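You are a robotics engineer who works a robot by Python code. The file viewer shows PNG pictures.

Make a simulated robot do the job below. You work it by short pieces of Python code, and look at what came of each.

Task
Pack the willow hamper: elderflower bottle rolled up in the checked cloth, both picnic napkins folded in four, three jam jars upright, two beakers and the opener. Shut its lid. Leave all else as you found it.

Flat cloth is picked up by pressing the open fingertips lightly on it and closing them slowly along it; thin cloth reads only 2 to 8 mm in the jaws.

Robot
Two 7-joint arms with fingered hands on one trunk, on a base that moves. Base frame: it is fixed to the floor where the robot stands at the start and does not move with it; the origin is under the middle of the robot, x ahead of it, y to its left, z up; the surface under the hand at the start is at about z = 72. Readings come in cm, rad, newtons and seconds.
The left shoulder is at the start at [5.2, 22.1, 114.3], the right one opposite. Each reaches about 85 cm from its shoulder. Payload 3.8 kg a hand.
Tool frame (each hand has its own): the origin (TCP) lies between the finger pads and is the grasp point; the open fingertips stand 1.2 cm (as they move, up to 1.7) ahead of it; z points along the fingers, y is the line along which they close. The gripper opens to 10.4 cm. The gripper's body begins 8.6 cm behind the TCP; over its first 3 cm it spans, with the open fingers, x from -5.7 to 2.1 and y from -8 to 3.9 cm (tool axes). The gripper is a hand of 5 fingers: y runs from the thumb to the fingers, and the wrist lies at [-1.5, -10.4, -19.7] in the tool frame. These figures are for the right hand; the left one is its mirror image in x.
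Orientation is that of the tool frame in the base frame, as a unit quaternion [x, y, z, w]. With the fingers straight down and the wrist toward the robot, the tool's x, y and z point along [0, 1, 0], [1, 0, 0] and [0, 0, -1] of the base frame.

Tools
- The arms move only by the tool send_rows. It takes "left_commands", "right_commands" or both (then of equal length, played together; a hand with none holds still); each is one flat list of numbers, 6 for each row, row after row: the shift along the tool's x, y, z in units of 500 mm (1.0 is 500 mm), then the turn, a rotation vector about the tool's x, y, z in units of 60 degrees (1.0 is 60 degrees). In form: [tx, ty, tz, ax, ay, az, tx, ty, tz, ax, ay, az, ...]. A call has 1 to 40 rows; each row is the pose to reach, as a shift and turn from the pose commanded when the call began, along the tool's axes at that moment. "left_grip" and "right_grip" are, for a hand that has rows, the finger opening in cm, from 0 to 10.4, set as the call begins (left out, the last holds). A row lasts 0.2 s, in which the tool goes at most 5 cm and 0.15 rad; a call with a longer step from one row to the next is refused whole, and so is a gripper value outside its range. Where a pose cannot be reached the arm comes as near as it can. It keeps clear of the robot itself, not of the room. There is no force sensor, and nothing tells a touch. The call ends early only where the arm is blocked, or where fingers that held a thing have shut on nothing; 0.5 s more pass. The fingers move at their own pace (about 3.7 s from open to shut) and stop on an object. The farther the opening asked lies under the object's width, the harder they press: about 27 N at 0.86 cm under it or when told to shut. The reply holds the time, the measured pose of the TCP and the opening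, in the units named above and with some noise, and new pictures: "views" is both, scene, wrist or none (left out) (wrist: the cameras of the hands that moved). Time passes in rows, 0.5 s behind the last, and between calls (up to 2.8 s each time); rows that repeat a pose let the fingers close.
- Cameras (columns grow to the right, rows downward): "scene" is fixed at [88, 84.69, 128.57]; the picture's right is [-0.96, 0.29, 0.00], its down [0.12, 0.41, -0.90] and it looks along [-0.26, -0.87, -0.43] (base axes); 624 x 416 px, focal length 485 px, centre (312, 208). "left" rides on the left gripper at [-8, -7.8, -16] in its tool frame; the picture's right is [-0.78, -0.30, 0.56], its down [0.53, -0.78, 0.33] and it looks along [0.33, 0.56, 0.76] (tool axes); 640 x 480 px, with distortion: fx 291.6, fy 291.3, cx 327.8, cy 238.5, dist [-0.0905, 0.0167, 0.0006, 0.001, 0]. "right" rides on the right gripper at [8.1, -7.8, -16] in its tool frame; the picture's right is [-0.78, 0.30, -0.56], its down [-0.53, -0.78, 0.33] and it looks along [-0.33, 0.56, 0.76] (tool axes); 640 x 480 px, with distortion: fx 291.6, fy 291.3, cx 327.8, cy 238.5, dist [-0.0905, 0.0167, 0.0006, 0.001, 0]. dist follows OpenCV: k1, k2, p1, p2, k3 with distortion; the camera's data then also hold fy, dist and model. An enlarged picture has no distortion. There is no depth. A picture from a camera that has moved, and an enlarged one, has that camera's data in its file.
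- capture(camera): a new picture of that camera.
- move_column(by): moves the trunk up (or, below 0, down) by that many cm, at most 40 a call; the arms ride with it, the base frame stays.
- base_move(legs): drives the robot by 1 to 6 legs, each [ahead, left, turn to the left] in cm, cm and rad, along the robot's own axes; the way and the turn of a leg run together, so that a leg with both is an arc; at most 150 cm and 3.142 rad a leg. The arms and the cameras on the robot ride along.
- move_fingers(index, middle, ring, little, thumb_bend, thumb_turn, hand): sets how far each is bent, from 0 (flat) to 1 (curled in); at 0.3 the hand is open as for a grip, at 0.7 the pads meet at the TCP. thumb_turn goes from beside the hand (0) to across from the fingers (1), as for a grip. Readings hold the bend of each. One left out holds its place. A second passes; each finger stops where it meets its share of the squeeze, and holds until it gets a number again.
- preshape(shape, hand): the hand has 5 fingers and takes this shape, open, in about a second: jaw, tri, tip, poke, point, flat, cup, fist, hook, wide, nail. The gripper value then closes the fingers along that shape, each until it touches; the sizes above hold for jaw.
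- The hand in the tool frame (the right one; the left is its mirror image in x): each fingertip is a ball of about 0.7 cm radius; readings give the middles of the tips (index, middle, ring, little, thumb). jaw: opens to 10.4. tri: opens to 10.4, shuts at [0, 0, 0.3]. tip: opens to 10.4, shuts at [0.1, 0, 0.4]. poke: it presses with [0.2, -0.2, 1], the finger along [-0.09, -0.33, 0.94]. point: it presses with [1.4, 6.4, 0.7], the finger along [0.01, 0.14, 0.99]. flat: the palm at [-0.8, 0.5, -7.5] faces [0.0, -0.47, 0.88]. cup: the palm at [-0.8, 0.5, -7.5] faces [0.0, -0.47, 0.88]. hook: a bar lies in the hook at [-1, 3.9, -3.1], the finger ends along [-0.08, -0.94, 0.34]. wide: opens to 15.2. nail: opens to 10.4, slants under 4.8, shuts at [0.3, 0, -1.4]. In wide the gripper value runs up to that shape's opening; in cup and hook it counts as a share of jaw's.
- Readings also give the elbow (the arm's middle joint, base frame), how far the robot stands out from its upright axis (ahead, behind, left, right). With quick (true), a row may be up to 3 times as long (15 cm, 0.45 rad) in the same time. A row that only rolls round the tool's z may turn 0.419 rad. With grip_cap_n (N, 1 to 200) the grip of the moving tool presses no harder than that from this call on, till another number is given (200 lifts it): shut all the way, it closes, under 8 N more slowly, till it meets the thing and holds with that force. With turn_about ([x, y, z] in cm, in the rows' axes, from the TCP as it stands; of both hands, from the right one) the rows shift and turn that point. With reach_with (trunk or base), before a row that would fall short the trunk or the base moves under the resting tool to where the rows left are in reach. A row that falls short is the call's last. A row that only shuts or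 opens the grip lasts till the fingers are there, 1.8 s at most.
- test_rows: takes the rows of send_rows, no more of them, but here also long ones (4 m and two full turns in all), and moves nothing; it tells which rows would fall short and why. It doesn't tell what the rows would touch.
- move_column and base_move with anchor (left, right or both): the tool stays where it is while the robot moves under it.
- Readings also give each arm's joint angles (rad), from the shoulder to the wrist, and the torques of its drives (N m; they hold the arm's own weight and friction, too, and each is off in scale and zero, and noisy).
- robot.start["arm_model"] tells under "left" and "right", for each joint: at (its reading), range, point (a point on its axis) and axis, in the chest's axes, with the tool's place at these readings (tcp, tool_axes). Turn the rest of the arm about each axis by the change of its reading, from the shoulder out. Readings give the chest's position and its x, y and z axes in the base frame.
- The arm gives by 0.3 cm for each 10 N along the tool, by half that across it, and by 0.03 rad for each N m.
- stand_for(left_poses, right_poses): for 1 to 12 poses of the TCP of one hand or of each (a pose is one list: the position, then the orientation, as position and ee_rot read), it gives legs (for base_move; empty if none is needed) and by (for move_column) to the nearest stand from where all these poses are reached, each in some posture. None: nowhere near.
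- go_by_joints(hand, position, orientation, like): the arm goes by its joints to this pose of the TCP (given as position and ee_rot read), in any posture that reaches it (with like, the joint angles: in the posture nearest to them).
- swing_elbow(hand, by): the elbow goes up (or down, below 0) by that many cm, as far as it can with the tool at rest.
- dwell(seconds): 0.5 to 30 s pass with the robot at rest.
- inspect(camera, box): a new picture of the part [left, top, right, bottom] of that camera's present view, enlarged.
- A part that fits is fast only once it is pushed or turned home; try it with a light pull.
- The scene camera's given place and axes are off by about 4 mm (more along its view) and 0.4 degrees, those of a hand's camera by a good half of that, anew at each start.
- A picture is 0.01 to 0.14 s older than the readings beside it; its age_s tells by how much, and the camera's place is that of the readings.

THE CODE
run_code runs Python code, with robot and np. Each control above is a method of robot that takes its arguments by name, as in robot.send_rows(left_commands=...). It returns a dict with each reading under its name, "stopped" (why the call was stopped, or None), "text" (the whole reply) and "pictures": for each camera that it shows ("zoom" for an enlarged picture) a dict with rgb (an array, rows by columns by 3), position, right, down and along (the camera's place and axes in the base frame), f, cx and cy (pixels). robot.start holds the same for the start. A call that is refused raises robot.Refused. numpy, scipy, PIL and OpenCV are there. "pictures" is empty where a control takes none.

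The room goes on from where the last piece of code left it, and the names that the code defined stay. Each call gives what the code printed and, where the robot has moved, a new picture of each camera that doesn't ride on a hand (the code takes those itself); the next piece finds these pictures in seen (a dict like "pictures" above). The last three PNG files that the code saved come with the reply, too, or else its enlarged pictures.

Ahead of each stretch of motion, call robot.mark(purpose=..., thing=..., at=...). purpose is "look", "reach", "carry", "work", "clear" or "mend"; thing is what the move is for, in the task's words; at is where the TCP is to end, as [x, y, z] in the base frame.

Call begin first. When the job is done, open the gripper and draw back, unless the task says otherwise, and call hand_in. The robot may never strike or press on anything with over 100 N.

Request:
begin()

```text
The code runs in /workdir/runs/start0.
time: 0.0
left_position: [48.95, -8.8, 102.07]
left_ee_rot: [0.708, 0.706, 0.004, -0.001]
left_grip_width: 10.36
left_shape: jaw
left_bend: [0.3, 0.3, 0.3, 0.3, 0.3, 0.97]
left_fingertips: [[-0.55, 5.8, 0.24], [1.14, 5.87, 0.39], [2.74, 5.94, -0.04], [4.25, 5.65, -1.87], [-0.06, -5.89, 0.21]]
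left_joint angles: [1.756, 0.192, -1.4, 1.719, 0.979, -1.689, 1.435]
left_joint torques: [15.97, 0.8, 7.35, -0.56, -0.92, 0.43, -0.41]
left_elbow: [34.3, 24.82, 116.01]
right_position: [41.49, -42.42, 107.28]
right_ee_rot: [0.704, 0.71, 0.0, 0.002]
right_grip_width: 10.36
right_shape: jaw
right_bend: [0.3, 0.3, 0.3, 0.3, 0.3, 0.97]
right_fingertips: [[0.66, 5.77, 0.25], [-1.17, 5.87, 0.39], [-2.93, 5.9, 0.01], [-4.3, 5.71, -1.84], [-0.08, -5.9, 0.22]]
right_joint angles: [0.044, 1.215, 0.731, 2.101, -1.819, 1.655, -2.871]
right_joint torques: [5.63, 12.6, 6.97, 2.26, -0.19, -0.5, 0.19]
right_elbow: [6.5, -50.2, 105.8]
trunk travel left (down, up): [-22.2, 23.5]
robot x, y, heading: [0.52, 0.03, -0.0]
stands out: [56.0, 32.0, 30.0, 57.0]
chest position: [1.22, -0.02, 114.91]
chest axes: [[0.9895, 0.0, -0.1448], [0.0, 1.0, 0.0001], [0.1448, -0.0001, 0.9895]]
at 0 s; pictures: scene
```

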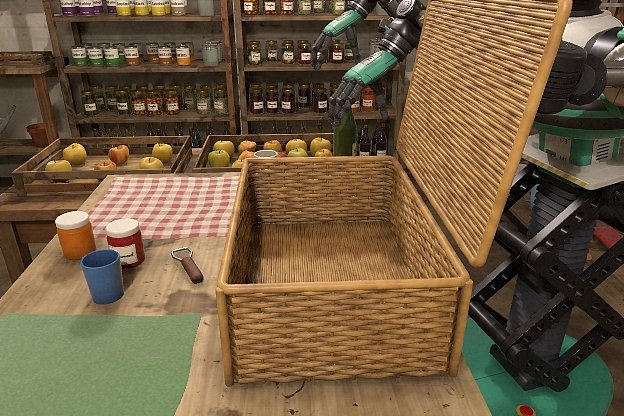

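```python
from PIL import Image
import json
print(robot.start.keys())
print(robot.start['arm_model'])
pics={}
for c in ['scene','left','right']:
    r=robot.capture(camera=c)
    p=r['pictures'][c]; pics[c]=p
    print(c,{k:v for k,v in p.items() if k!='rgb'})
    im=Image.fromarray(p['rgb'])
    im.resize((im.width*2,im.height*2),Image.LANCZOS).save(c+'.png')
```

```text
dict_keys(['stopped', 'text', 'time', 'left_position', 'left_ee_rot', 'left_grip_width', 'left_shape', 'left_bend', 'left_fingertips', 'left_joint angles', 'left_joint torques', 'left_elbow', 'right_position', 'right_ee_rot', 'right_grip_width', 'right_shape', 'right_bend', 'right_fingertips', 'right_joint angles', 'right_joint torques', 'right_elbow', 'trunk travel left (down, up)', 'robot x, y, heading', 'stands out', 'chest position', 'chest axes', 'pictures', 'arm_model'])
{'left': {'at': [1.75563, 0.19129, -1.39958, 1.71932, 0.97948, -1.68896, 1.43379], 'range': [[-1.15192, 2.96706], [-0.40143, 2.56563], [-2.56563, 2.56563], [0.03491, 2.51327], [-2.86234, 2.86234], [-2.00713, 2.00713], [-3.00197, 3.00197]], 'point': [[3.97, 15.22, 0.02], [3.97, 22.12, 0.02], [12.43, 23.79, 1.6], [32.6, 24.81, 5.89], [35.58, 14.61, 8.32], [35.77, -7.35, 12.19], [39.7, -7.34, 8.34]], 'axis': [[0.0, -1.0, 0.0001], [-0.184, 0.0001, 0.9829], [-0.965, -0.1901, -0.1806], [0.2131, -0.1674, -0.9626], [-0.0083, 0.9849, -0.1731], [-0.6923, -0.1306, -0.7097], [-0.7156, -0.0029, 0.6985]], 'slides': [False, False, False, False, False, False, False], 'tcp': [49.07, -8.77, -5.74], 'tool_axes': [[0.0021, 1.0, 0.0063], [0.9885, -0.003, 0.1511], [0.1511, 0.0059, -0.9885]]}, 'right': {'at': [0.04381, 1.2144, 0.73059, 2.10173, -1.81793, 1.65544, -2.87159], 'range': [[-1.15192, 2.96706], [-0.40143, 2.56563], [-2.56563, 2.56563], [0.03491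, 2.51327], [-2.86234, 2.86234], [-2.00713, 2.00713], [-3.00197, 3.00197]], 'point': [[3.97, -15.19, 0.02], [3.97, -22.1, 0.03], [4.1, -30.31, -3.03], [6.54, -50.15, -8.21], [14.05, -50.02, -0.31], [27.66, -43.91, 16.28], [31.59, -43.9, 12.42]], 'axis': [[0.0, -1.0, 0.0001], [-0.999, 0.0, -0.0441], [0.0154, -0.9372, -0.3485], [-0.6974, -0.2598, 0.668], [0.6101, 0.2738, 0.7435], [-0.194, 0.9614, -0.1949], [0.7139, 0.0021, -0.7003]], 'slides': [False, False, False, False, False, False, False], 'tcp': [40.91, -42.39, -1.68], 'tool_axes': [[-0.0075, 1.0, -0.0046], [0.9889, 0.0081, 0.1487], [0.1487, -0.0034, -0.9889]]}}
scene {'position': array([ 88.  ,  84.69, 128.57]), 'right': array([-0.9573,  0.289 ,  0.    ]), 'down': array([ 0.1237,  0.4097, -0.9038]), 'along': array([-0.2612, -0.8652, -0.428 ]), 'f': 484.6, 'cx': 312.0, 'cy': 208.0, 'age_s': 0.089}
left {'position': array([ 41.  , -16.99, 117.89]), 'right': array([-0.2942, -0.7718, -0.5637]), 'down': array([-0.7733,  0.5388, -0.3343]), 'along': array([ 0.5617,  0.3375, -0.7554]), 'f': 291.6, 'cx': 327.8, 'cy': 238.5, 'fy': 291.3, 'dist': array([-0.0905,  0.0167,  0.0006,  0.001 ,  0.    ]), 'model': 'radial', 'age_s': 0.067}
right {'position': array([ 33.58, -34.37, 123.1 ]), 'right': array([ 0.3003, -0.7718,  0.5605]), 'down': array([-0.7706, -0.5426, -0.3343]), 'along': array([ 0.5621, -0.3315, -0.7577]), 'f': 291.6, 'cx': 327.8, 'cy': 238.5, 'fy': 291.3, 'dist': array([-0.0905,  0.0167,  0.0006,  0.001 ,  0.    ]), 'model': 'radial', 'age_s': 0.093}
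at 0 s; pictures: scene.png, left.png, right.png
```

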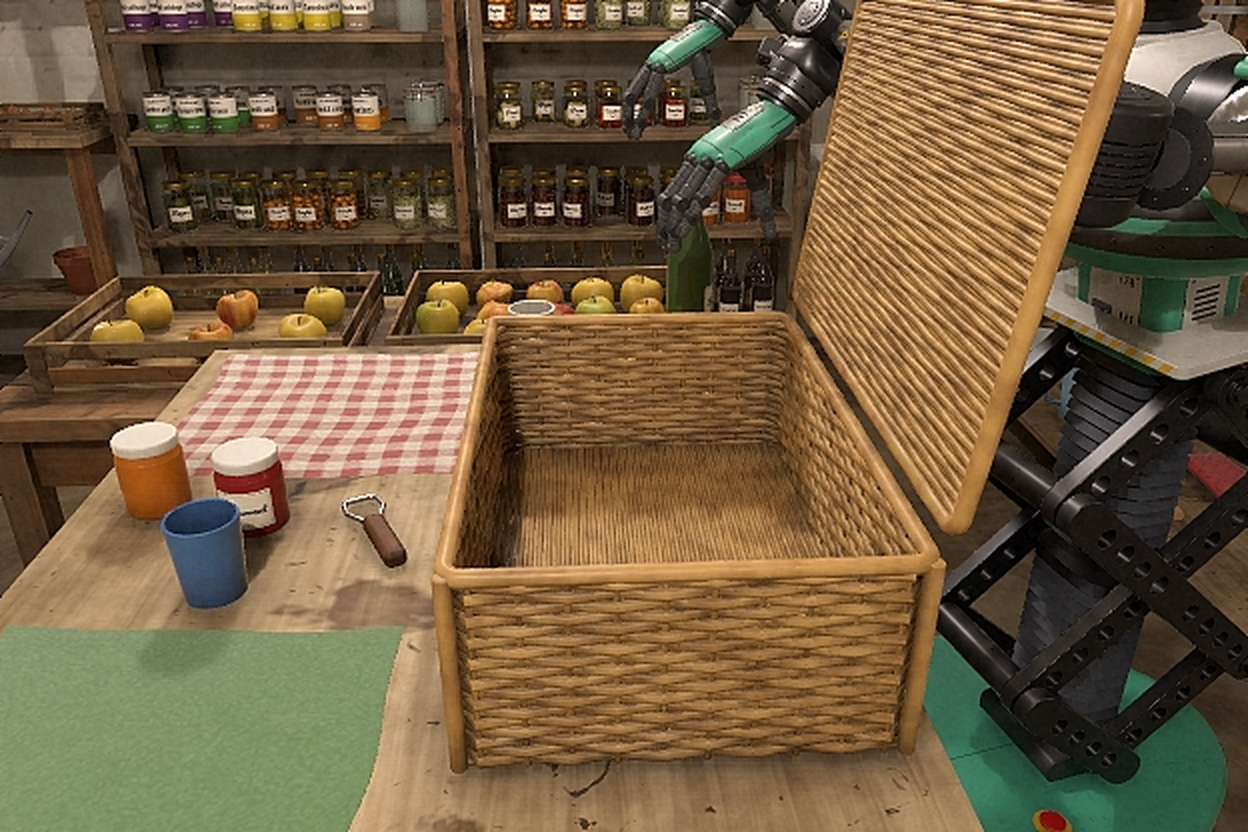

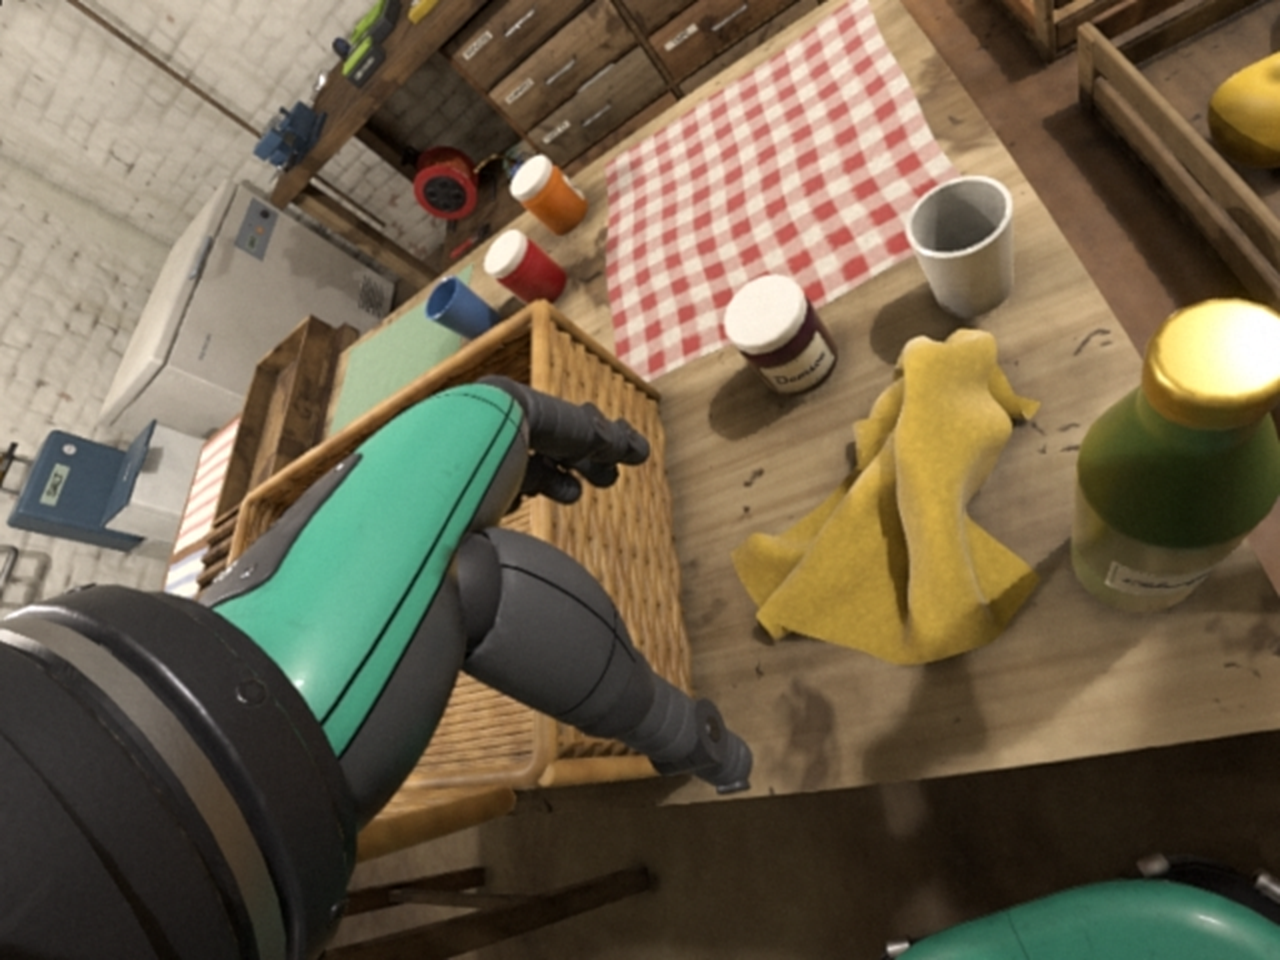

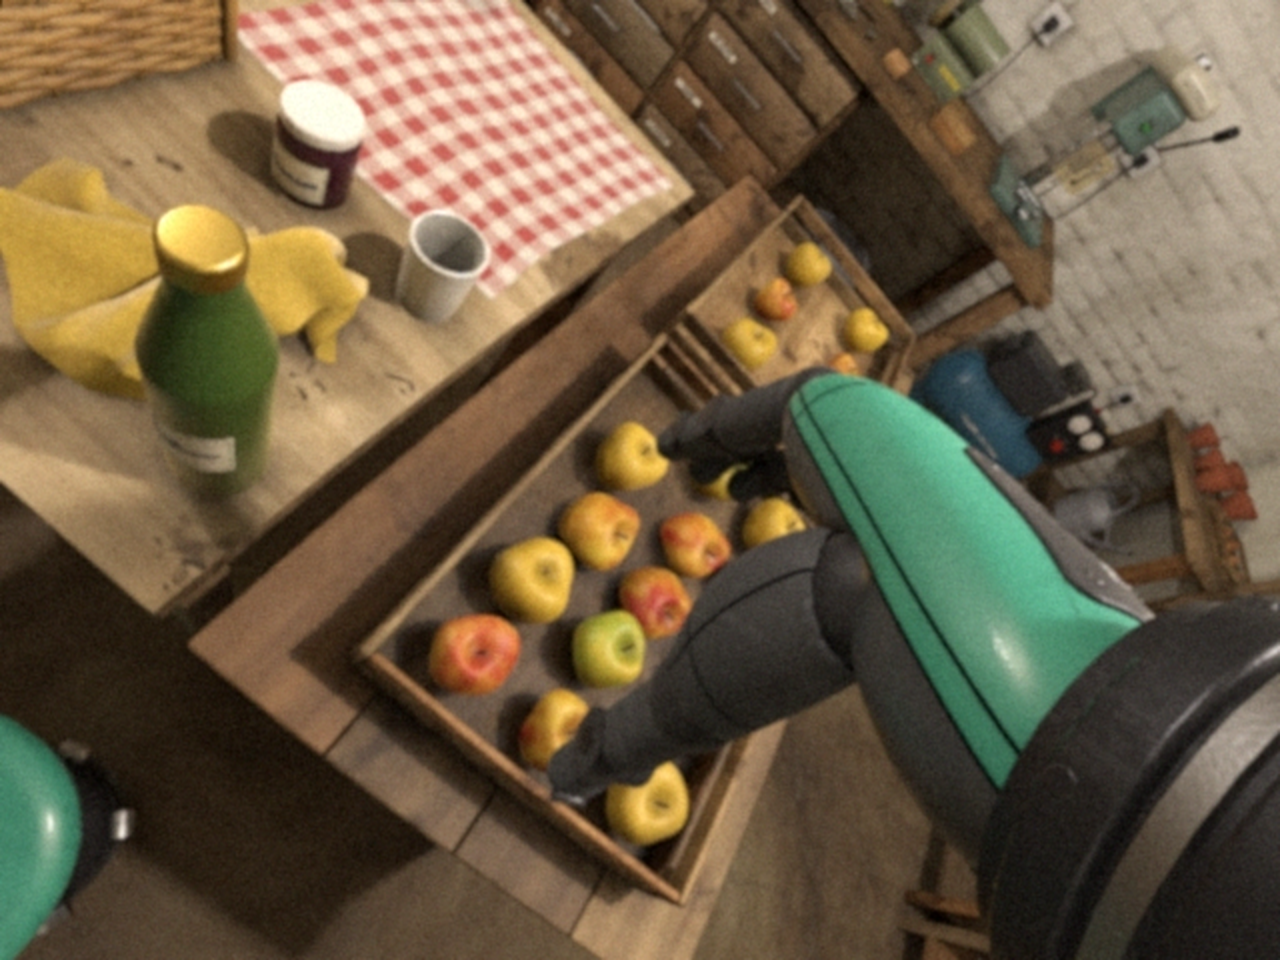

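```python
import cv2
from scipy.spatial.transform import Rotation as R, Slerp
np.set_printoptions(precision=2,suppress=True,linewidth=150)
def ray(p,u,v):
    if 'dist' in p and p.get('dist') is not None:
        K=np.array([[p['f'],0,p['cx']],[0,p.get('fy',p['f']),p['cy']],[0,0,1.]])
        x,y=cv2.undistortPointsIter(np.array([[[u,v]]],float),K,np.array(p['dist'],float),None,None,(3,100,1e-9))[0,0]
    else:
        x=(u-p['cx'])/p['f'];y=(v-p['cy'])/p['f']
    d=np.array(p['along'])+x*np.array(p['right'])+y*np.array(p['down'])
    return np.array(p['position'],float),d/np.linalg.norm(d)
def hit(p,u,v,z=72):
    o,d=ray(p,u,v); return o+d*(z-o[2])/d[2]
def proj(p,X):
    X=np.atleast_2d(np.array(X,float))-p['position']
    c=np.stack([X@p['right'],X@p['down'],X@p['along']],1)
    x=c[:,0]/c[:,2];y=c[:,1]/c[:,2]
    if 'dist' in p and p.get('dist') is not None:
        k1,k2,p1,p2,k3=p['dist'];r2=x*x+y*y;f=1+k1*r2+k2*r2*r2+k3*r2**3
        x,y=x*f+2*p1*x*y+p2*(r2+2*x*x),y*f+p1*(r2+2*y*y)+2*p2*x*y
    return np.stack([x*p['f']+p['cx'],y*p.get('fy',p['f'])+p['cy']],1)
def tri(*obs):
    A=np.zeros((3,3));b=np.zeros(3);rs=[]
    for p,u,v in obs:
        o,d=ray(p,u,v);M=np.eye(3)-np.outer(d,d);A+=M;b+=M@o;rs.append((o,M))
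    X=np.linalg.solve(A,b)
    return X,[round(float(np.linalg.norm(M@(X-o))),2) for o,M in rs]
def ortho(p,x0,x1,y0,y1,z=72,s=10,name=None,grid=True):
    # top view: up = +x, left = +y
    xs=np.arange(x1,x0,-1/s);ys=np.arange(y1,y0,-1/s)
    Y,X=np.meshgrid(ys,xs)
    P=np.stack([X.ravel(),Y.ravel(),np.full(X.size,z)],1)
    uv=proj(p,P).astype(np.float32)
    Q=P-p['position'];dd=Q@p['along']
    bad=(dd<=0)|(np.hypot(Q@p['right'],Q@p['down'])>1.8*dd)
    uv[bad]=-10
    uv=uv.reshape(X.shape+(2,))
    im=cv2.remap(np.ascontiguousarray(p['rgb']),uv[...,0],uv[...,1],cv2.INTER_CUBIC)
    if grid:
        ov=im.copy()
        for x in range(int(np.ceil(x0/5))*5,int(x1)+1,5):
            r=int((x1-x)*s);cv2.line(ov,(0,r),(im.shape[1],r),(0,255,255) if x%10==0 else (255,255,255),1)
        for y in range(int(np.ceil(y0/5))*5,int(y1)+1,5):
            c=int((y1-y)*s);cv2.line(ov,(c,0),(c,im.shape[0]),(0,255,255) if y%10==0 else (255,255,255),1)
        im=cv2.addWeighted(im,0.7,ov,0.3,0)
        for x in range(int(np.ceil(x0/5))*5,int(x1)+1,5):
            cv2.putText(im,str(x),(2,int((x1-x)*s)-2),0,0.45,(0,255,255),1)
        for y in range(int(np.ceil(y0/5))*5,int(y1)+1,5):
            cv2.putText(im,str(y),(int((y1-y)*s)+2,12),0,0.45,(0,255,255),1)
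    if name: Image.fromarray(im).save(name)
    return im
ortho(pics['scene'],20,130,-50,80,s=8,name='a.png')
ortho(pics['left'],20,130,-50,80,s=8,name='b.png')
ortho(pics['right'],20,130,-50,80,s=8,name='c.png')
```

```text
at 0 s; pictures: a.png, b.png, c.png
```

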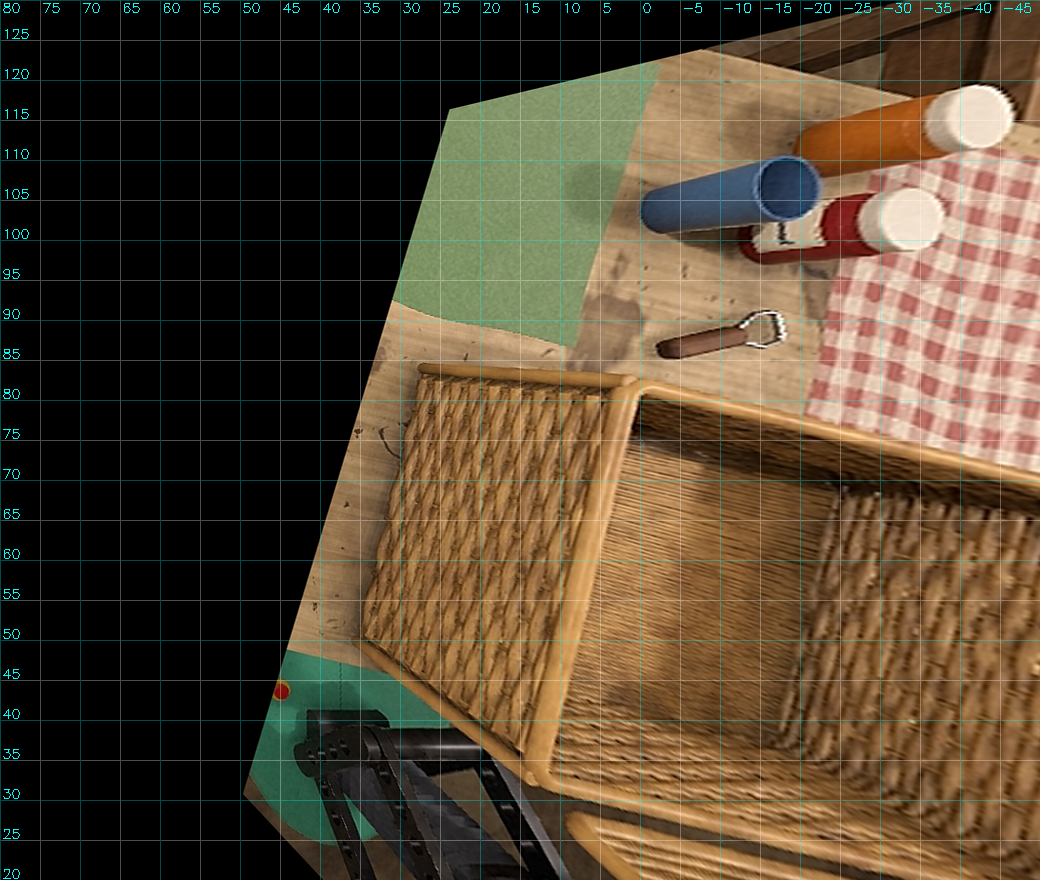

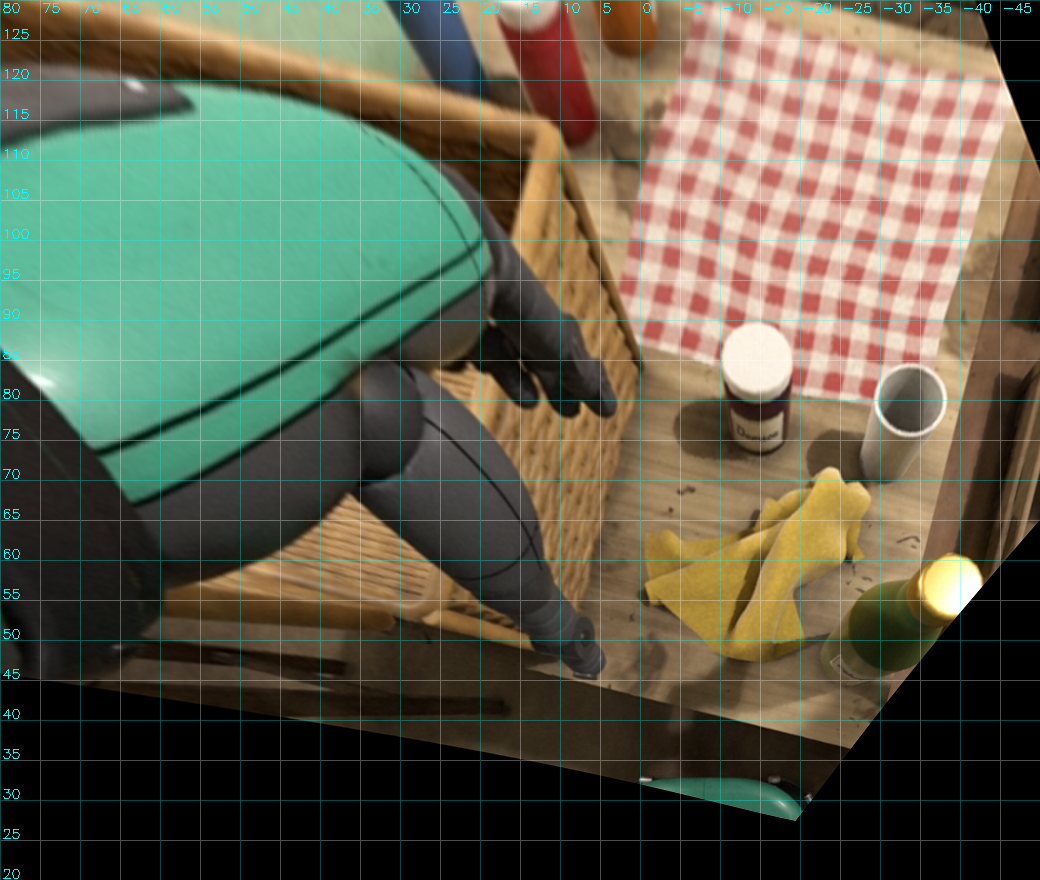

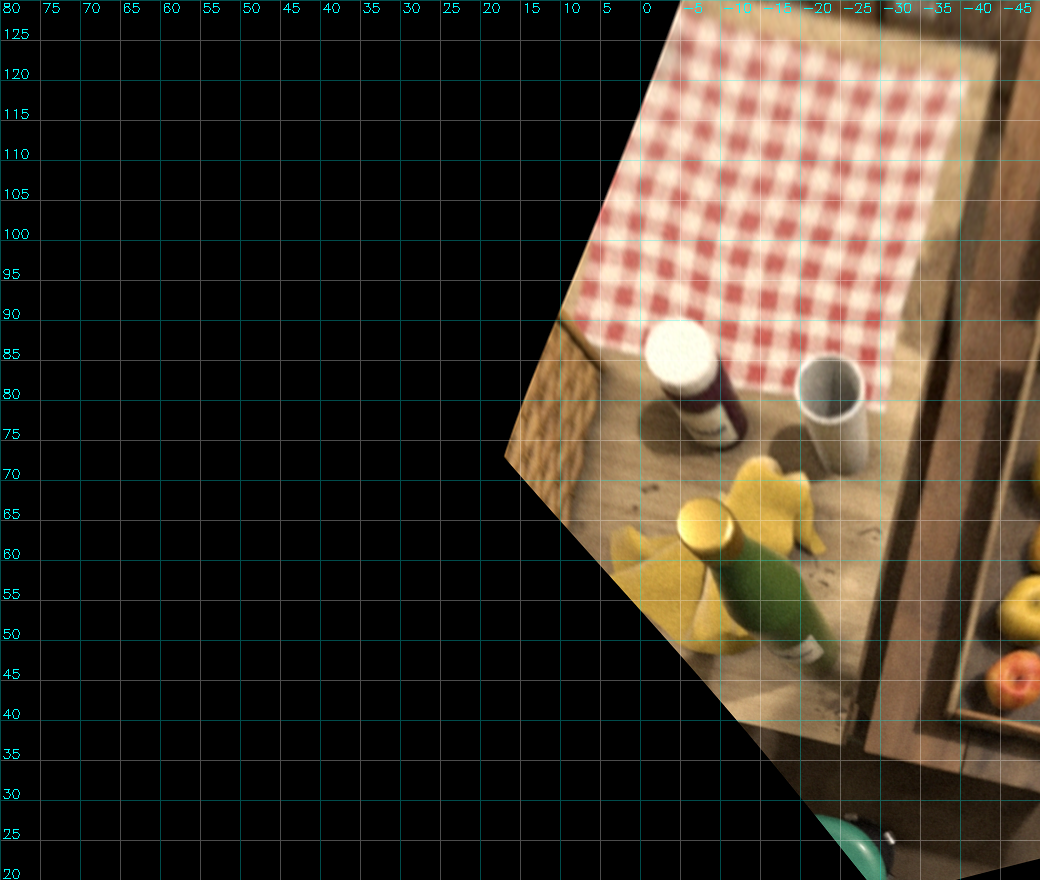

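```python
S,L,Rr=pics['scene'],pics['left'],pics['right']
def o2(p,u,v): return (p,(u+0.5)/2-0.5,(v+0.5)/2-0.5)
for n,ob in {
'stain1':[o2(L,752,478),o2(Rr,168,161)],
'stain1b':[o2(L,747,511),o2(Rr,125,162)],
'stain2':[o2(L,1092,340),o2(Rr,400,382)],
'damson top':[o2(L,765,312),o2(Rr,321,113)],
'grey top':[o2(L,960,215),o2(Rr,449,245),o2(S,531,307)],
'bottle top':[o2(L,1224,356),o2(Rr,201,238)],
'cloth FR':[o2(Rr,671,186),o2(S,230,353)],
'table FR':[o2(Rr,693,193),o2(S,216,350)],
'cloth NL':[o2(Rr,239,20),o2(L,648,380)],
'orange top':[o2(L,530,177),o2(S,144,438)],
'red top':[o2(L,505,253),o2(S,245,453)],
'blue top':[o2(L,445,299),o2(S,201,516)],
'hamper FR top':[o2(L,541,310),o2(S,490,320)],
'hamper NR top':[o2(L,540,775),o2(S,785,316)],
}.items(): print(n,tri(*ob))
for c,b in [('left',[40,100,260,320]),('left',[500,130,640,330]),('scene',[0,190,230,340])]:
    r=robot.inspect(camera=c,box=b)
    print(r['pictures']['zoom']['rgb'].shape)
```

```text
stain1 (array([61.55, -8.38, 83.33]), [0.28, 0.28])
stain1b (array([59.45, -7.06, 83.44]), [0.33, 0.33])
stain2 (array([ 57.53, -29.86,  82.32]), [0.12, 0.12])
damson top (array([ 66.64, -15.66,  90.76]), [0.12, 0.12])
grey top (array([ 65.61, -27.55,  89.22]), [0.28, 0.48, 0.64])
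bottle top (array([ 45.86, -23.98, 102.95]), [0.13, 0.13])
cloth FR (array([102.62, -39.73,  82.69]), [0.46, 0.46])
table FR (array([104.68, -42.51,  82.52]), [0.2, 0.2])
cloth NL (array([70.77, -6.06, 88.66]), [0.26, 0.26])
orange top (array([106.91,  -2.84,  89.27]), [0.06, 0.06])
red top (array([98.02,  2.91, 89.28]), [0.05, 0.05])
blue top (array([100.83,  12.74,  89.01]), [0.09, 0.09])
hamper FR top (array([74.59, -3.89, 96.62]), [0.36, 0.36])
hamper NR top (array([46.74,  3.03, 96.82]), [0.17, 0.17])
(480, 640, 3)
(480, 640, 3)
(416, 624, 3)
at 0 s; pictures: 005_zoom.png, 006_zoom.png, 007_zoom.png
```

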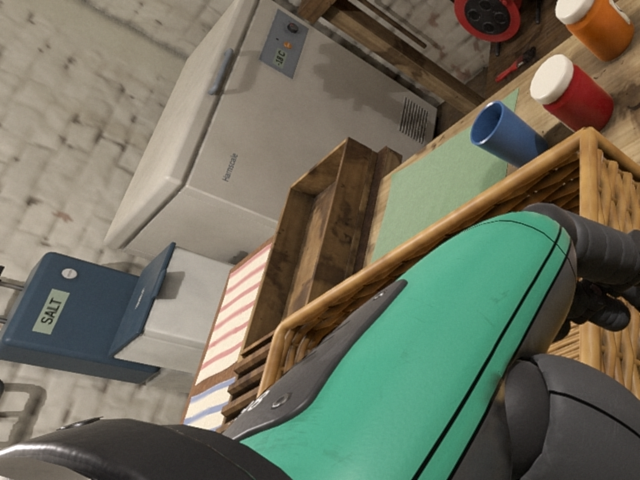

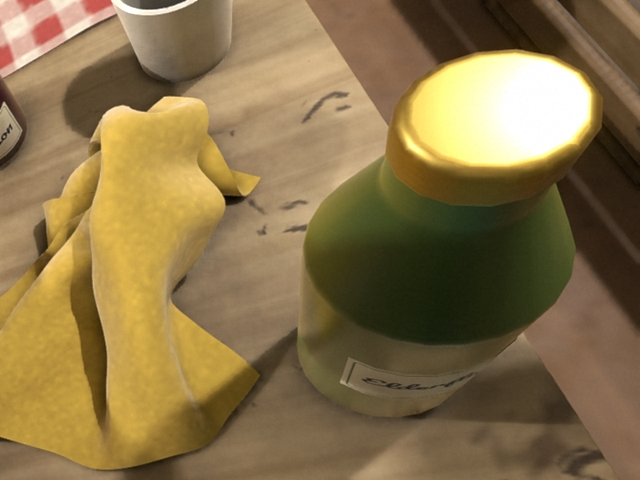

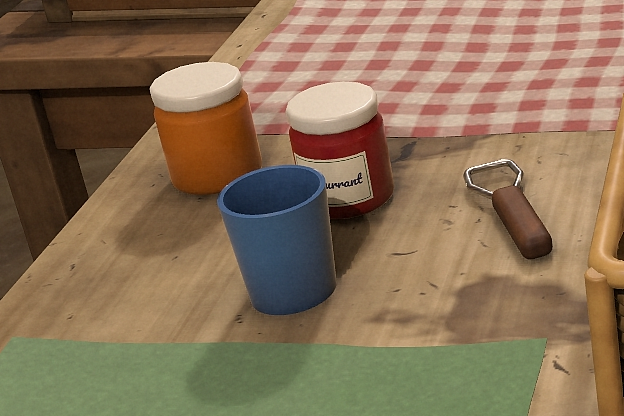

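```python
ortho(pics['scene'],20,130,-50,80,z=82.3,s=8,name='a.png')
ortho(pics['left'],20,130,-50,80,z=82.3,s=8,name='b.png')
ortho(pics['right'],20,130,-50,80,z=82.3,s=8,name='c.png')
```

```text
at 0 s; pictures: a.png, b.png, c.png
```

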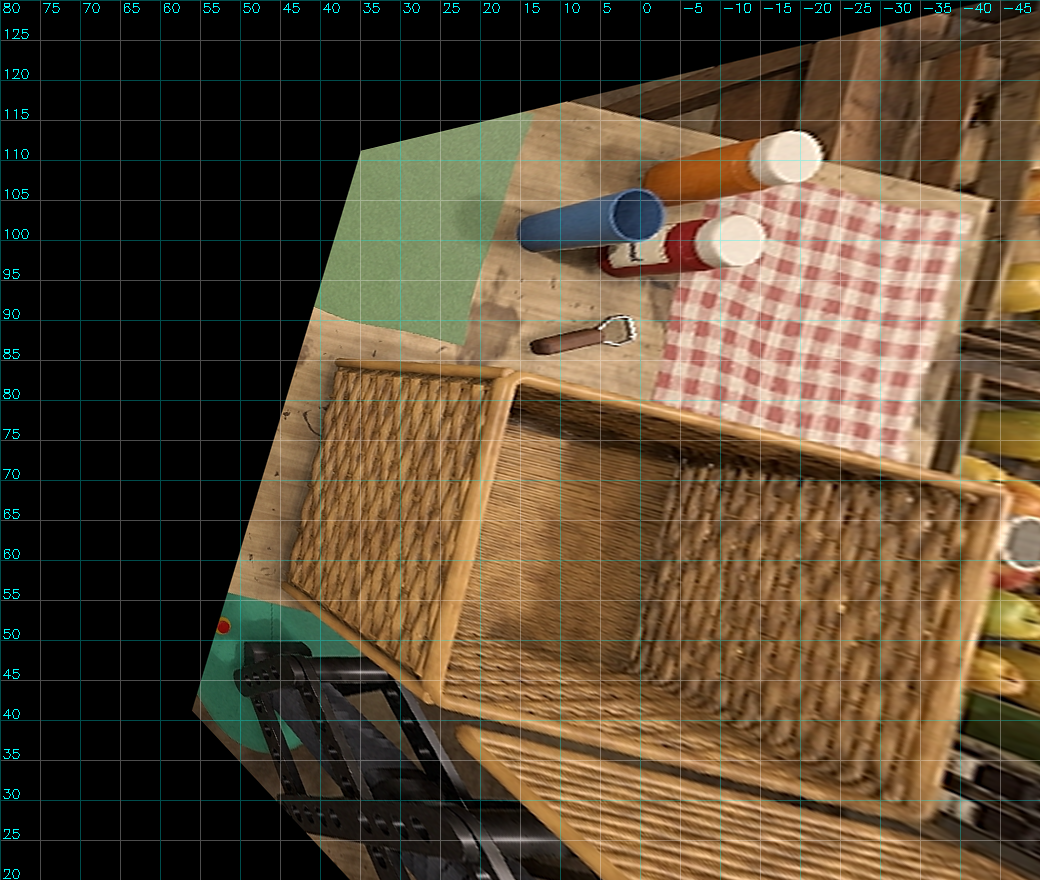

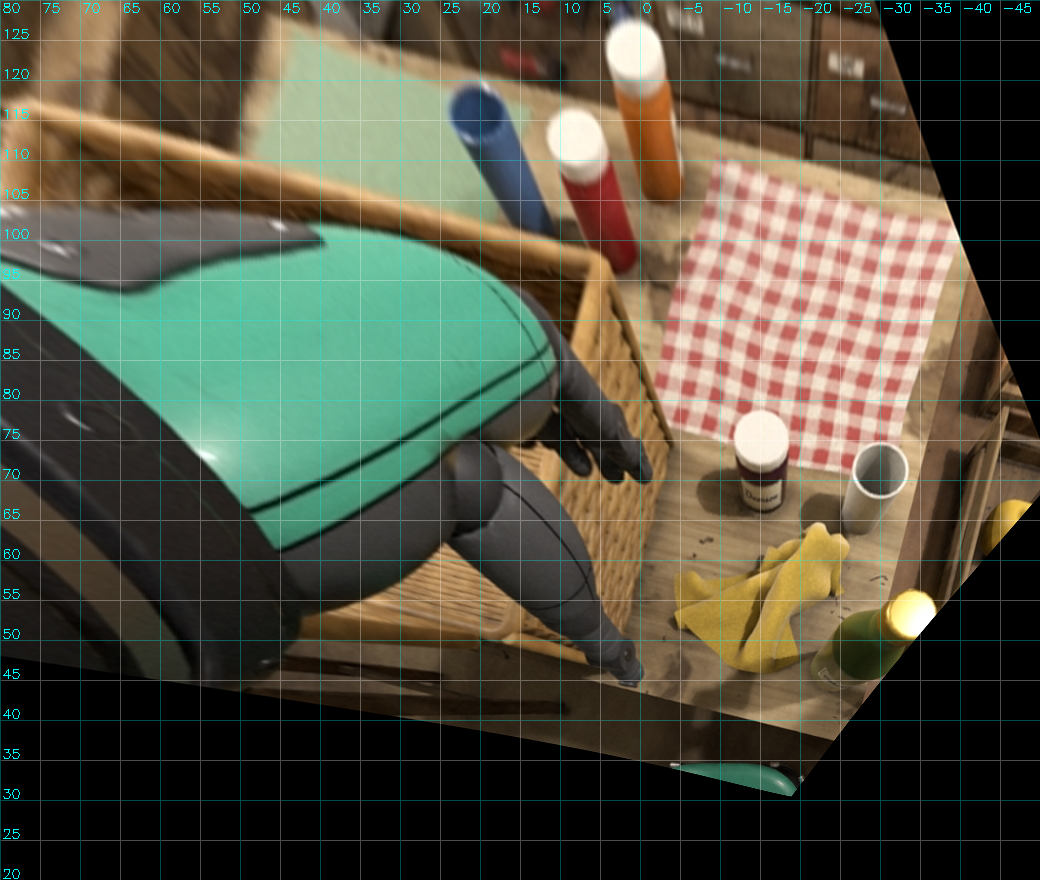

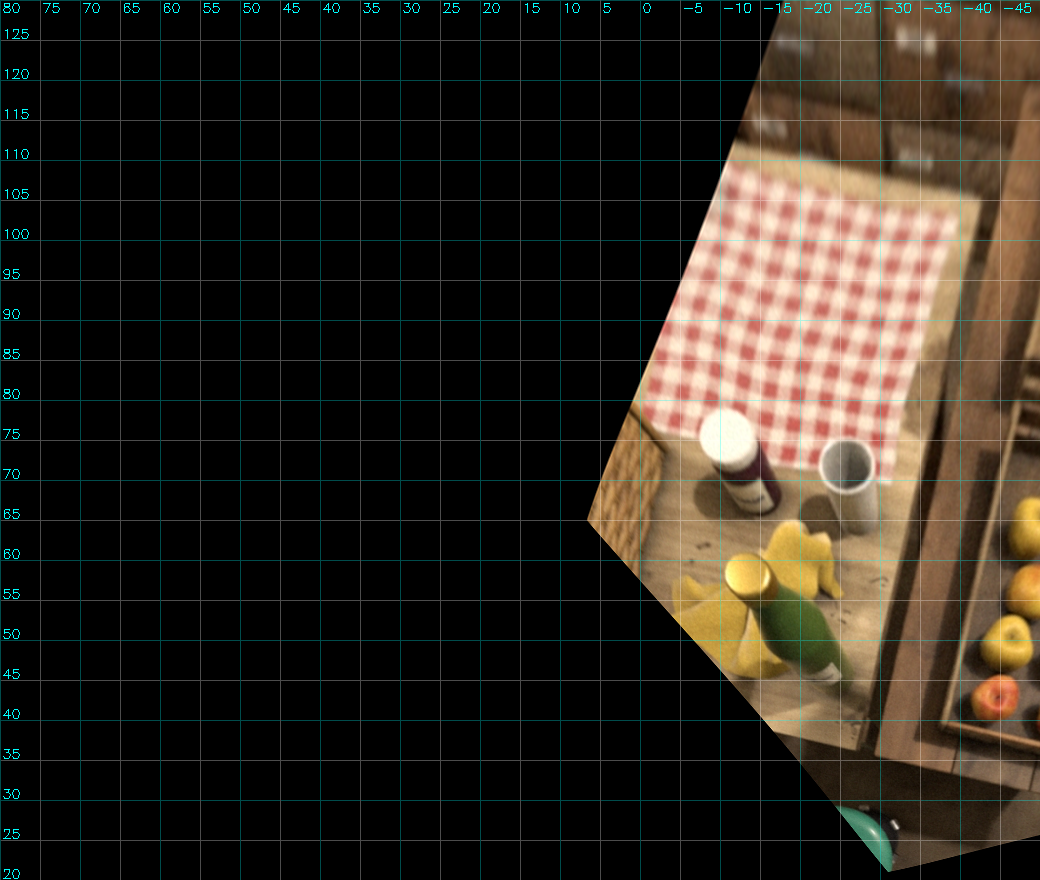

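```python
ortho(pics['left'],-50,400,-250,300,z=0,s=2,name='a.png',grid=False)
def ortho_f(p,x0,x1,y0,y1,z,s,name,step=50):
    im=ortho(p,x0,x1,y0,y1,z=z,s=s,grid=False).copy()
    for x in range(int(np.ceil(x0/step))*step,int(x1)+1,step):
        r=int((x1-x)*s);cv2.line(im,(0,r),(im.shape[1],r),(0,255,255),1);cv2.putText(im,str(x),(2,r-2),0,0.45,(0,255,255),1)
    for y in range(int(np.ceil(y0/step))*step,int(y1)+1,step):
        c=int((y1-y)*s);cv2.line(im,(c,0),(c,im.shape[0]),(0,255,255),1);cv2.putText(im,str(y),(c+2,12),0,0.45,(0,255,255),1)
    Image.fromarray(im).save(name)
ortho_f(pics['left'],-100,400,-300,300,0,2,'a.png')
ortho_f(pics['right'],-100,400,-300,300,0,2,'b.png')
ortho_f(pics['scene'],-100,400,-300,300,0,2,'c.png')
```

```text
at 0 s; pictures: a.png, b.png, c.png
```

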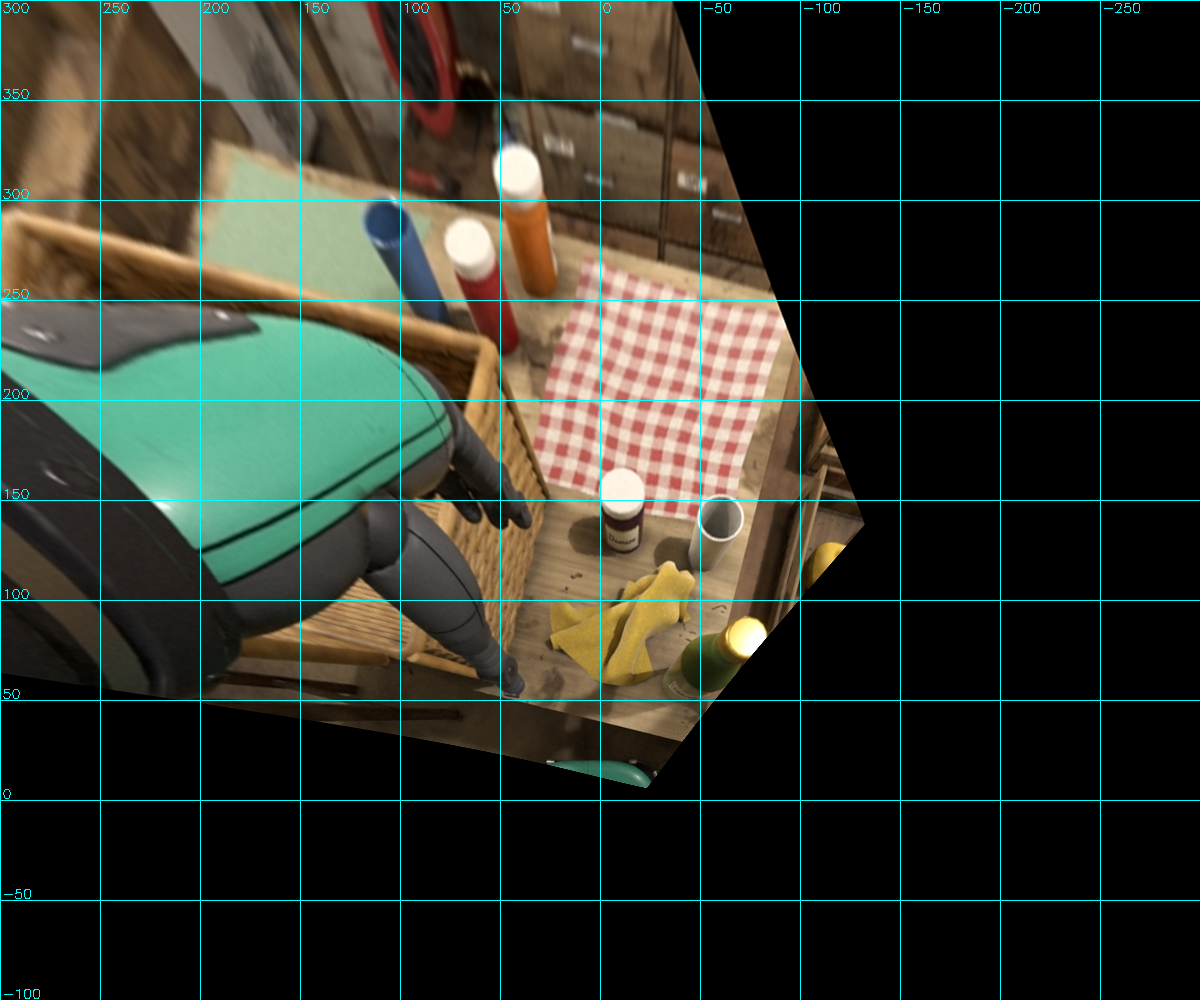

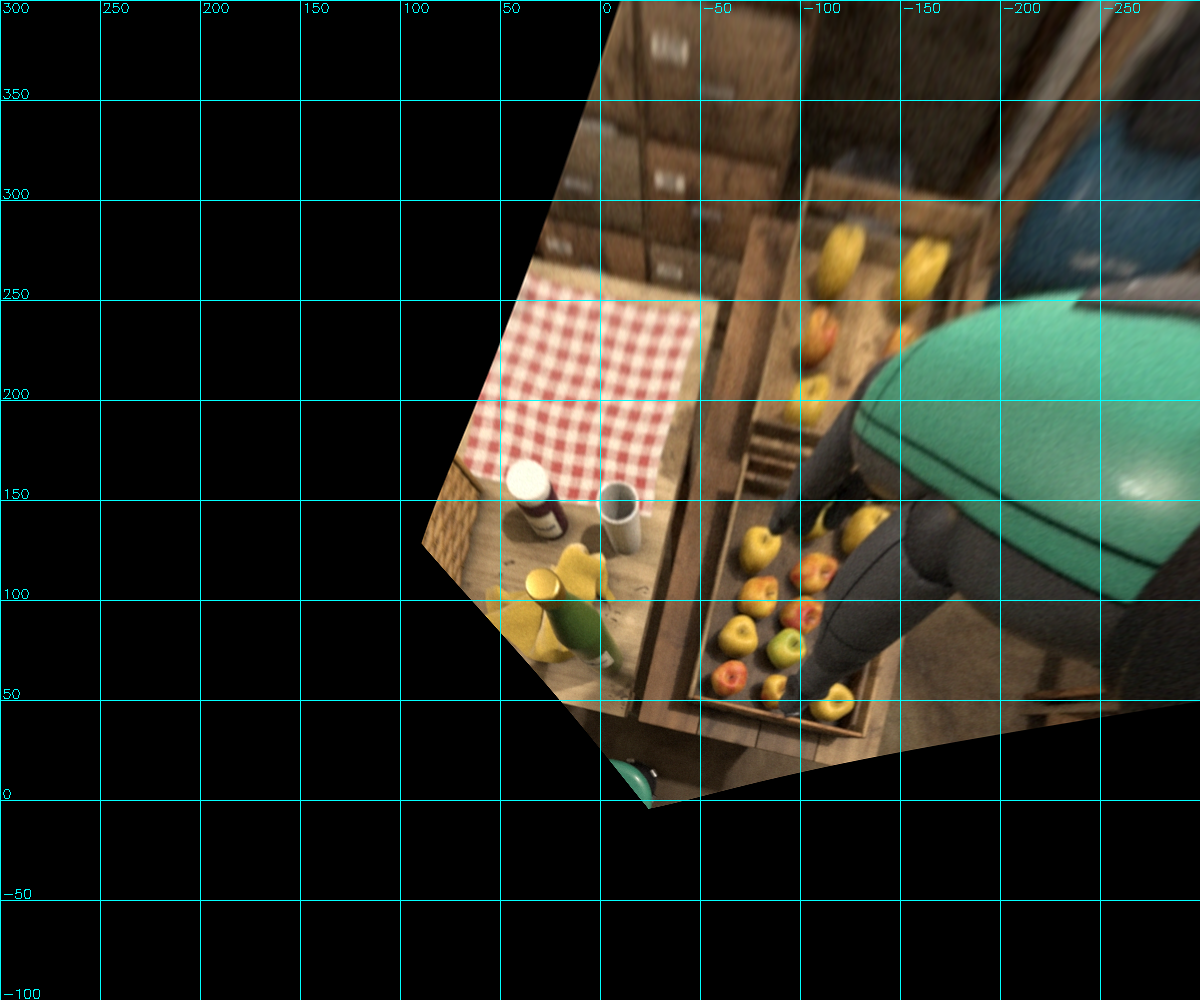

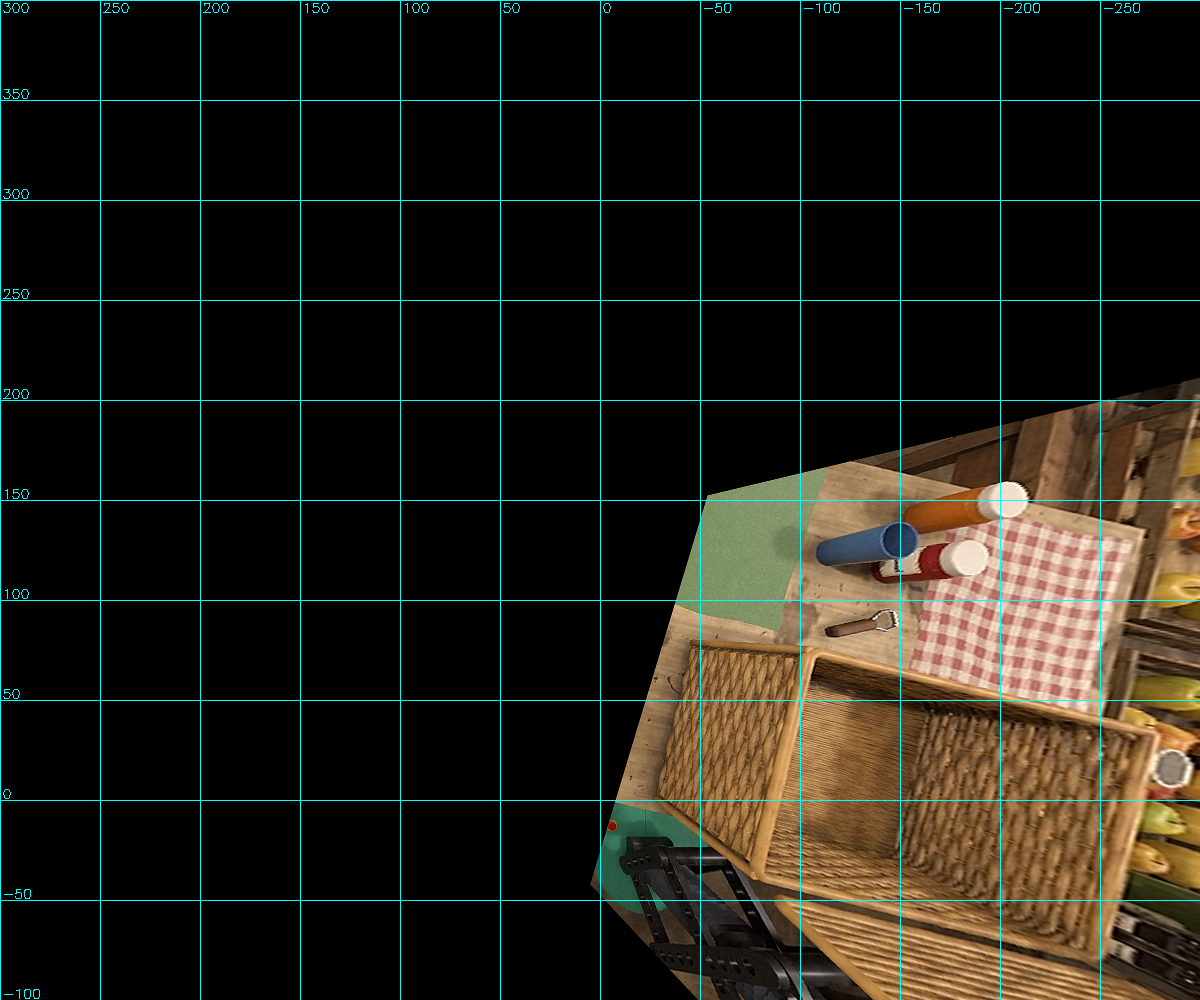

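```python
AM=robot.start['arm_model']
for h in AM:
    pts=np.array(AM[h]['point']);ax=np.array(AM[h]['axis'])
    print(h,np.linalg.norm(np.diff(pts,axis=0),axis=1))
def Rdown(yaw=0,pitch=0,roll=0):
    # yaw: direction (deg) of tool y (thumb->fingers); pitch>0: fingers point forward along that direction
    R0=np.array([[0,1,0],[1,0,0],[0,0,-1.]]).T
    return (R.from_euler('z',yaw,degrees=True)*R.from_euler('y',-pitch,degrees=True)*R.from_euler('x',roll,degrees=True)).as_matrix()@R0
def pose(p,M): return list(map(float,p))+list(map(float,R.from_matrix(M).as_quat()))
for pitch in [0,20,45,70]:
  for x,z in [(80,83),(100,83),(130,83),(130,100)]:
    r=robot.stand_for(right_poses=[pose([x,-22,z],Rdown(0,pitch))])
    print(pitch,x,z,r['text'])
```

```text
left [ 6.9   8.77 20.65 10.9  22.3   5.5 ]
right [ 6.91  8.76 20.65 10.9  22.31  5.51]
0 80 83 legs: [[7.5, 0.0, 0.0]]
by: -20.0
0 100 83 legs: [[22.5, 7.5, 0.0], [0.0, 0.0, 1.047]]
by: -10.0
0 130 83 legs: None
by: None
0 130 100 legs: None
by: None
20 80 83 legs: []
by: -20.0
20 100 83 legs: [[22.5, 7.5, 0.0], [0.0, 0.0, 0.524]]
by: 0.0
20 130 83 legs: None
by: None
20 130 100 legs: None
by: None
45 80 83 legs: []
by: -20.0
45 100 83 legs: [[7.5, 0.0, 0.0], [0.0, 0.0, 0.524]]
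by: -20.0
45 130 83 legs: None
by: None
45 130 100 legs: None
by: None
70 80 83 legs: []
by: -20.0
70 100 83 legs: [[7.5, 0.0, 0.0], [0.0, 0.0, 0.524]]
by: -20.0
70 130 83 legs: None
by: None
70 130 100 legs: None
by: None
at 0 s; pictures: scene
```

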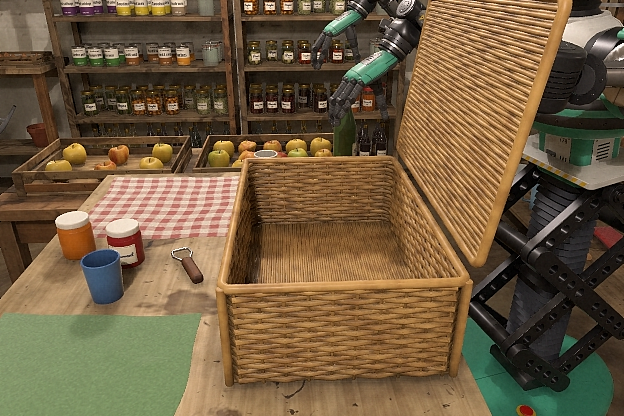

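```python
from scipy.optimize import least_squares
def rotm(a,t):
    K=np.array([[0,-a[2],a[1]],[a[2],0,-a[0]],[-a[1],a[0],0]])
    return np.eye(3)+np.sin(t)*K+(1-np.cos(t))*K@K
MD={}
for h in AM:
    m=AM[h];ax=np.array(m['axis']);ax/=np.linalg.norm(ax,axis=1)[:,None]
    T=np.array(m['tool_axes']).T;U,_,Vt=np.linalg.svd(T);T=U@Vt
    MD[h]=dict(q0=np.array(m['at']),rng=np.array(m['range']),pt=np.array(m['point']),ax=ax,tcp=np.array(m['tcp']),T=T)
def fk(h,q,full=False):
    m=MD[h];Rm=np.eye(3);t=np.zeros(3);P=[];A=[]
    for i in range(7):
        P.append(Rm@m['pt'][i]+t);A.append(Rm@m['ax'][i])
        Ri=rotm(m['ax'][i],q[i]-m['q0'][i]);ti=m['pt'][i]-Ri@m['pt'][i]
        t=Rm@ti+t;Rm=Rm@Ri
    p=Rm@m['tcp']+t;T=Rm@m['T']
    return (p,T,np.array(P),np.array(A)) if full else (p,T)
for h in MD:
    p,T,P,A=fk(h,np.zeros(7),True);print(h,p,'\n',T,'\n',P,'\n',A)
    print('in tool',(P-p)@T)
print(robot.test_rows(right_commands=[0,0.8,0.4,0,0,0])['text'])
print(robot.test_rows(right_commands=[0.3,0.7,0.48,0,0,0])['text'])
print(robot.test_rows(right_commands=[0.3,0.6,0.48,0,0,0])['text'])
print(robot.test_rows(right_commands=[0.3,0.6,1.2,0,0,0])['text'])
```

```text
left [  0.47  20.61 -84.01] 
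 [[-0.   0.8 -0.6]
 [ 1.  -0.  -0. ]
 [-0.  -0.6 -0.8]] 
 [[  3.97  15.22   0.02]
 [  3.97  22.12   0.02]
 [  3.97  22.12  -8.75]
 [  6.93  22.12 -29.18]
 [  3.98  22.12 -39.67]
 [  3.98  22.12 -61.97]
 [  3.99  22.11 -67.47]] 
 [[ 0. -1.  0.]
 [ 1.  0.  0.]
 [-0.  0.  1.]
 [ 0. -1.  0.]
 [-0.  0.  1.]
 [-0. -1.  0.]
 [-0.  0.  1.]]
in tool [[ -5.4  -47.76 -69.22]
 [  1.5  -47.76 -69.22]
 [  1.5  -42.49 -62.22]
 [  1.51 -27.83 -47.68]
 [  1.5  -23.88 -37.52]
 [  1.51 -10.45 -19.72]
 [  1.5   -7.14 -15.33]]
right [  0.47 -20.6  -84.01] 
 [[-0.   0.8 -0.6]
 [ 1.  -0.  -0. ]
 [-0.  -0.6 -0.8]] 
 [[  3.97 -15.19   0.02]
 [  3.97 -22.1    0.03]
 [  3.97 -22.09  -8.73]
 [  6.93 -22.09 -29.17]
 [  3.98 -22.1  -39.66]
 [  3.98 -22.1  -61.97]
 [  3.99 -22.1  -67.48]] 
 [[ 0. -1.  0.]
 [-1.  0. -0.]
 [ 0. -0. -1.]
 [ 0. -1.  0.]
 [ 0. -0. -1.]
 [ 0. -1.  0.]
 [ 0. -0. -1.]]
in tool [[  5.4  -47.75 -69.24]
 [ -1.51 -47.76 -69.24]
 [ -1.51 -42.49 -62.24]
 [ -1.5  -27.83 -47.7 ]
 [ -1.5  -23.88 -37.54]
 [ -1.5  -10.45 -19.72]
 [ -1.5   -7.13 -15.32]]
right hand would fall short: row 1 (row 1: joint 1, 7 at its end (1 is at the shoulder); short by 15.0 cm and 0.017 rad; no clear posture reaches the last pose from here; it does with the base 10.0 cm ahead and 0.0 to the left and the trunk moved by -15.0; with reach_with the robot looks for a place from which the rows are in reach)
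right fingertips at the last pose, as now bent (base frame): [[87.3, -41.5, 87.2], [87.4, -43.2, 87.1], [87.5, -44.9, 87.5], [87.3, -46.4, 89.4], [75.6, -42.2, 87.2]]
right hand would fall short: row 1 (row 1: joint 7 at its end (1 is at the shoulder); short by 0.6 cm and 0.0 rad; another posture of the arm reaches the last pose; with reach_with the robot looks for a place from which the rows are in reach)
right fingertips at the last pose, as now bent (base frame): [[82.2, -26.6, 83.1], [82.3, -28.3, 83.0], [82.4, -30.0, 83.4], [82.2, -31.4, 85.3], [70.5, -27.2, 83.2]]
every row is in reach
right fingertips at the last pose, as now bent (base frame): [[77.2, -26.6, 83.1], [77.3, -28.3, 83.0], [77.4, -30.0, 83.4], [77.2, -31.5, 85.3], [65.5, -27.3, 83.2]]
right hand would fall short: row 1 (row 1: joint 7 at its end (1 is at the shoulder); short by 14.0 cm and 0.0 rad; the last pose is in reach with the trunk moved by -20.0 cm; with reach_with the robot looks for a place from which the rows are in reach)
right fingertips at the last pose, as now bent (base frame): [[77.4, -26.7, 47.1], [77.5, -28.4, 47.0], [77.5, -30.1, 47.4], [77.3, -31.6, 49.3], [65.7, -27.4, 47.2]]
at 0 s; pictures: scene
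```

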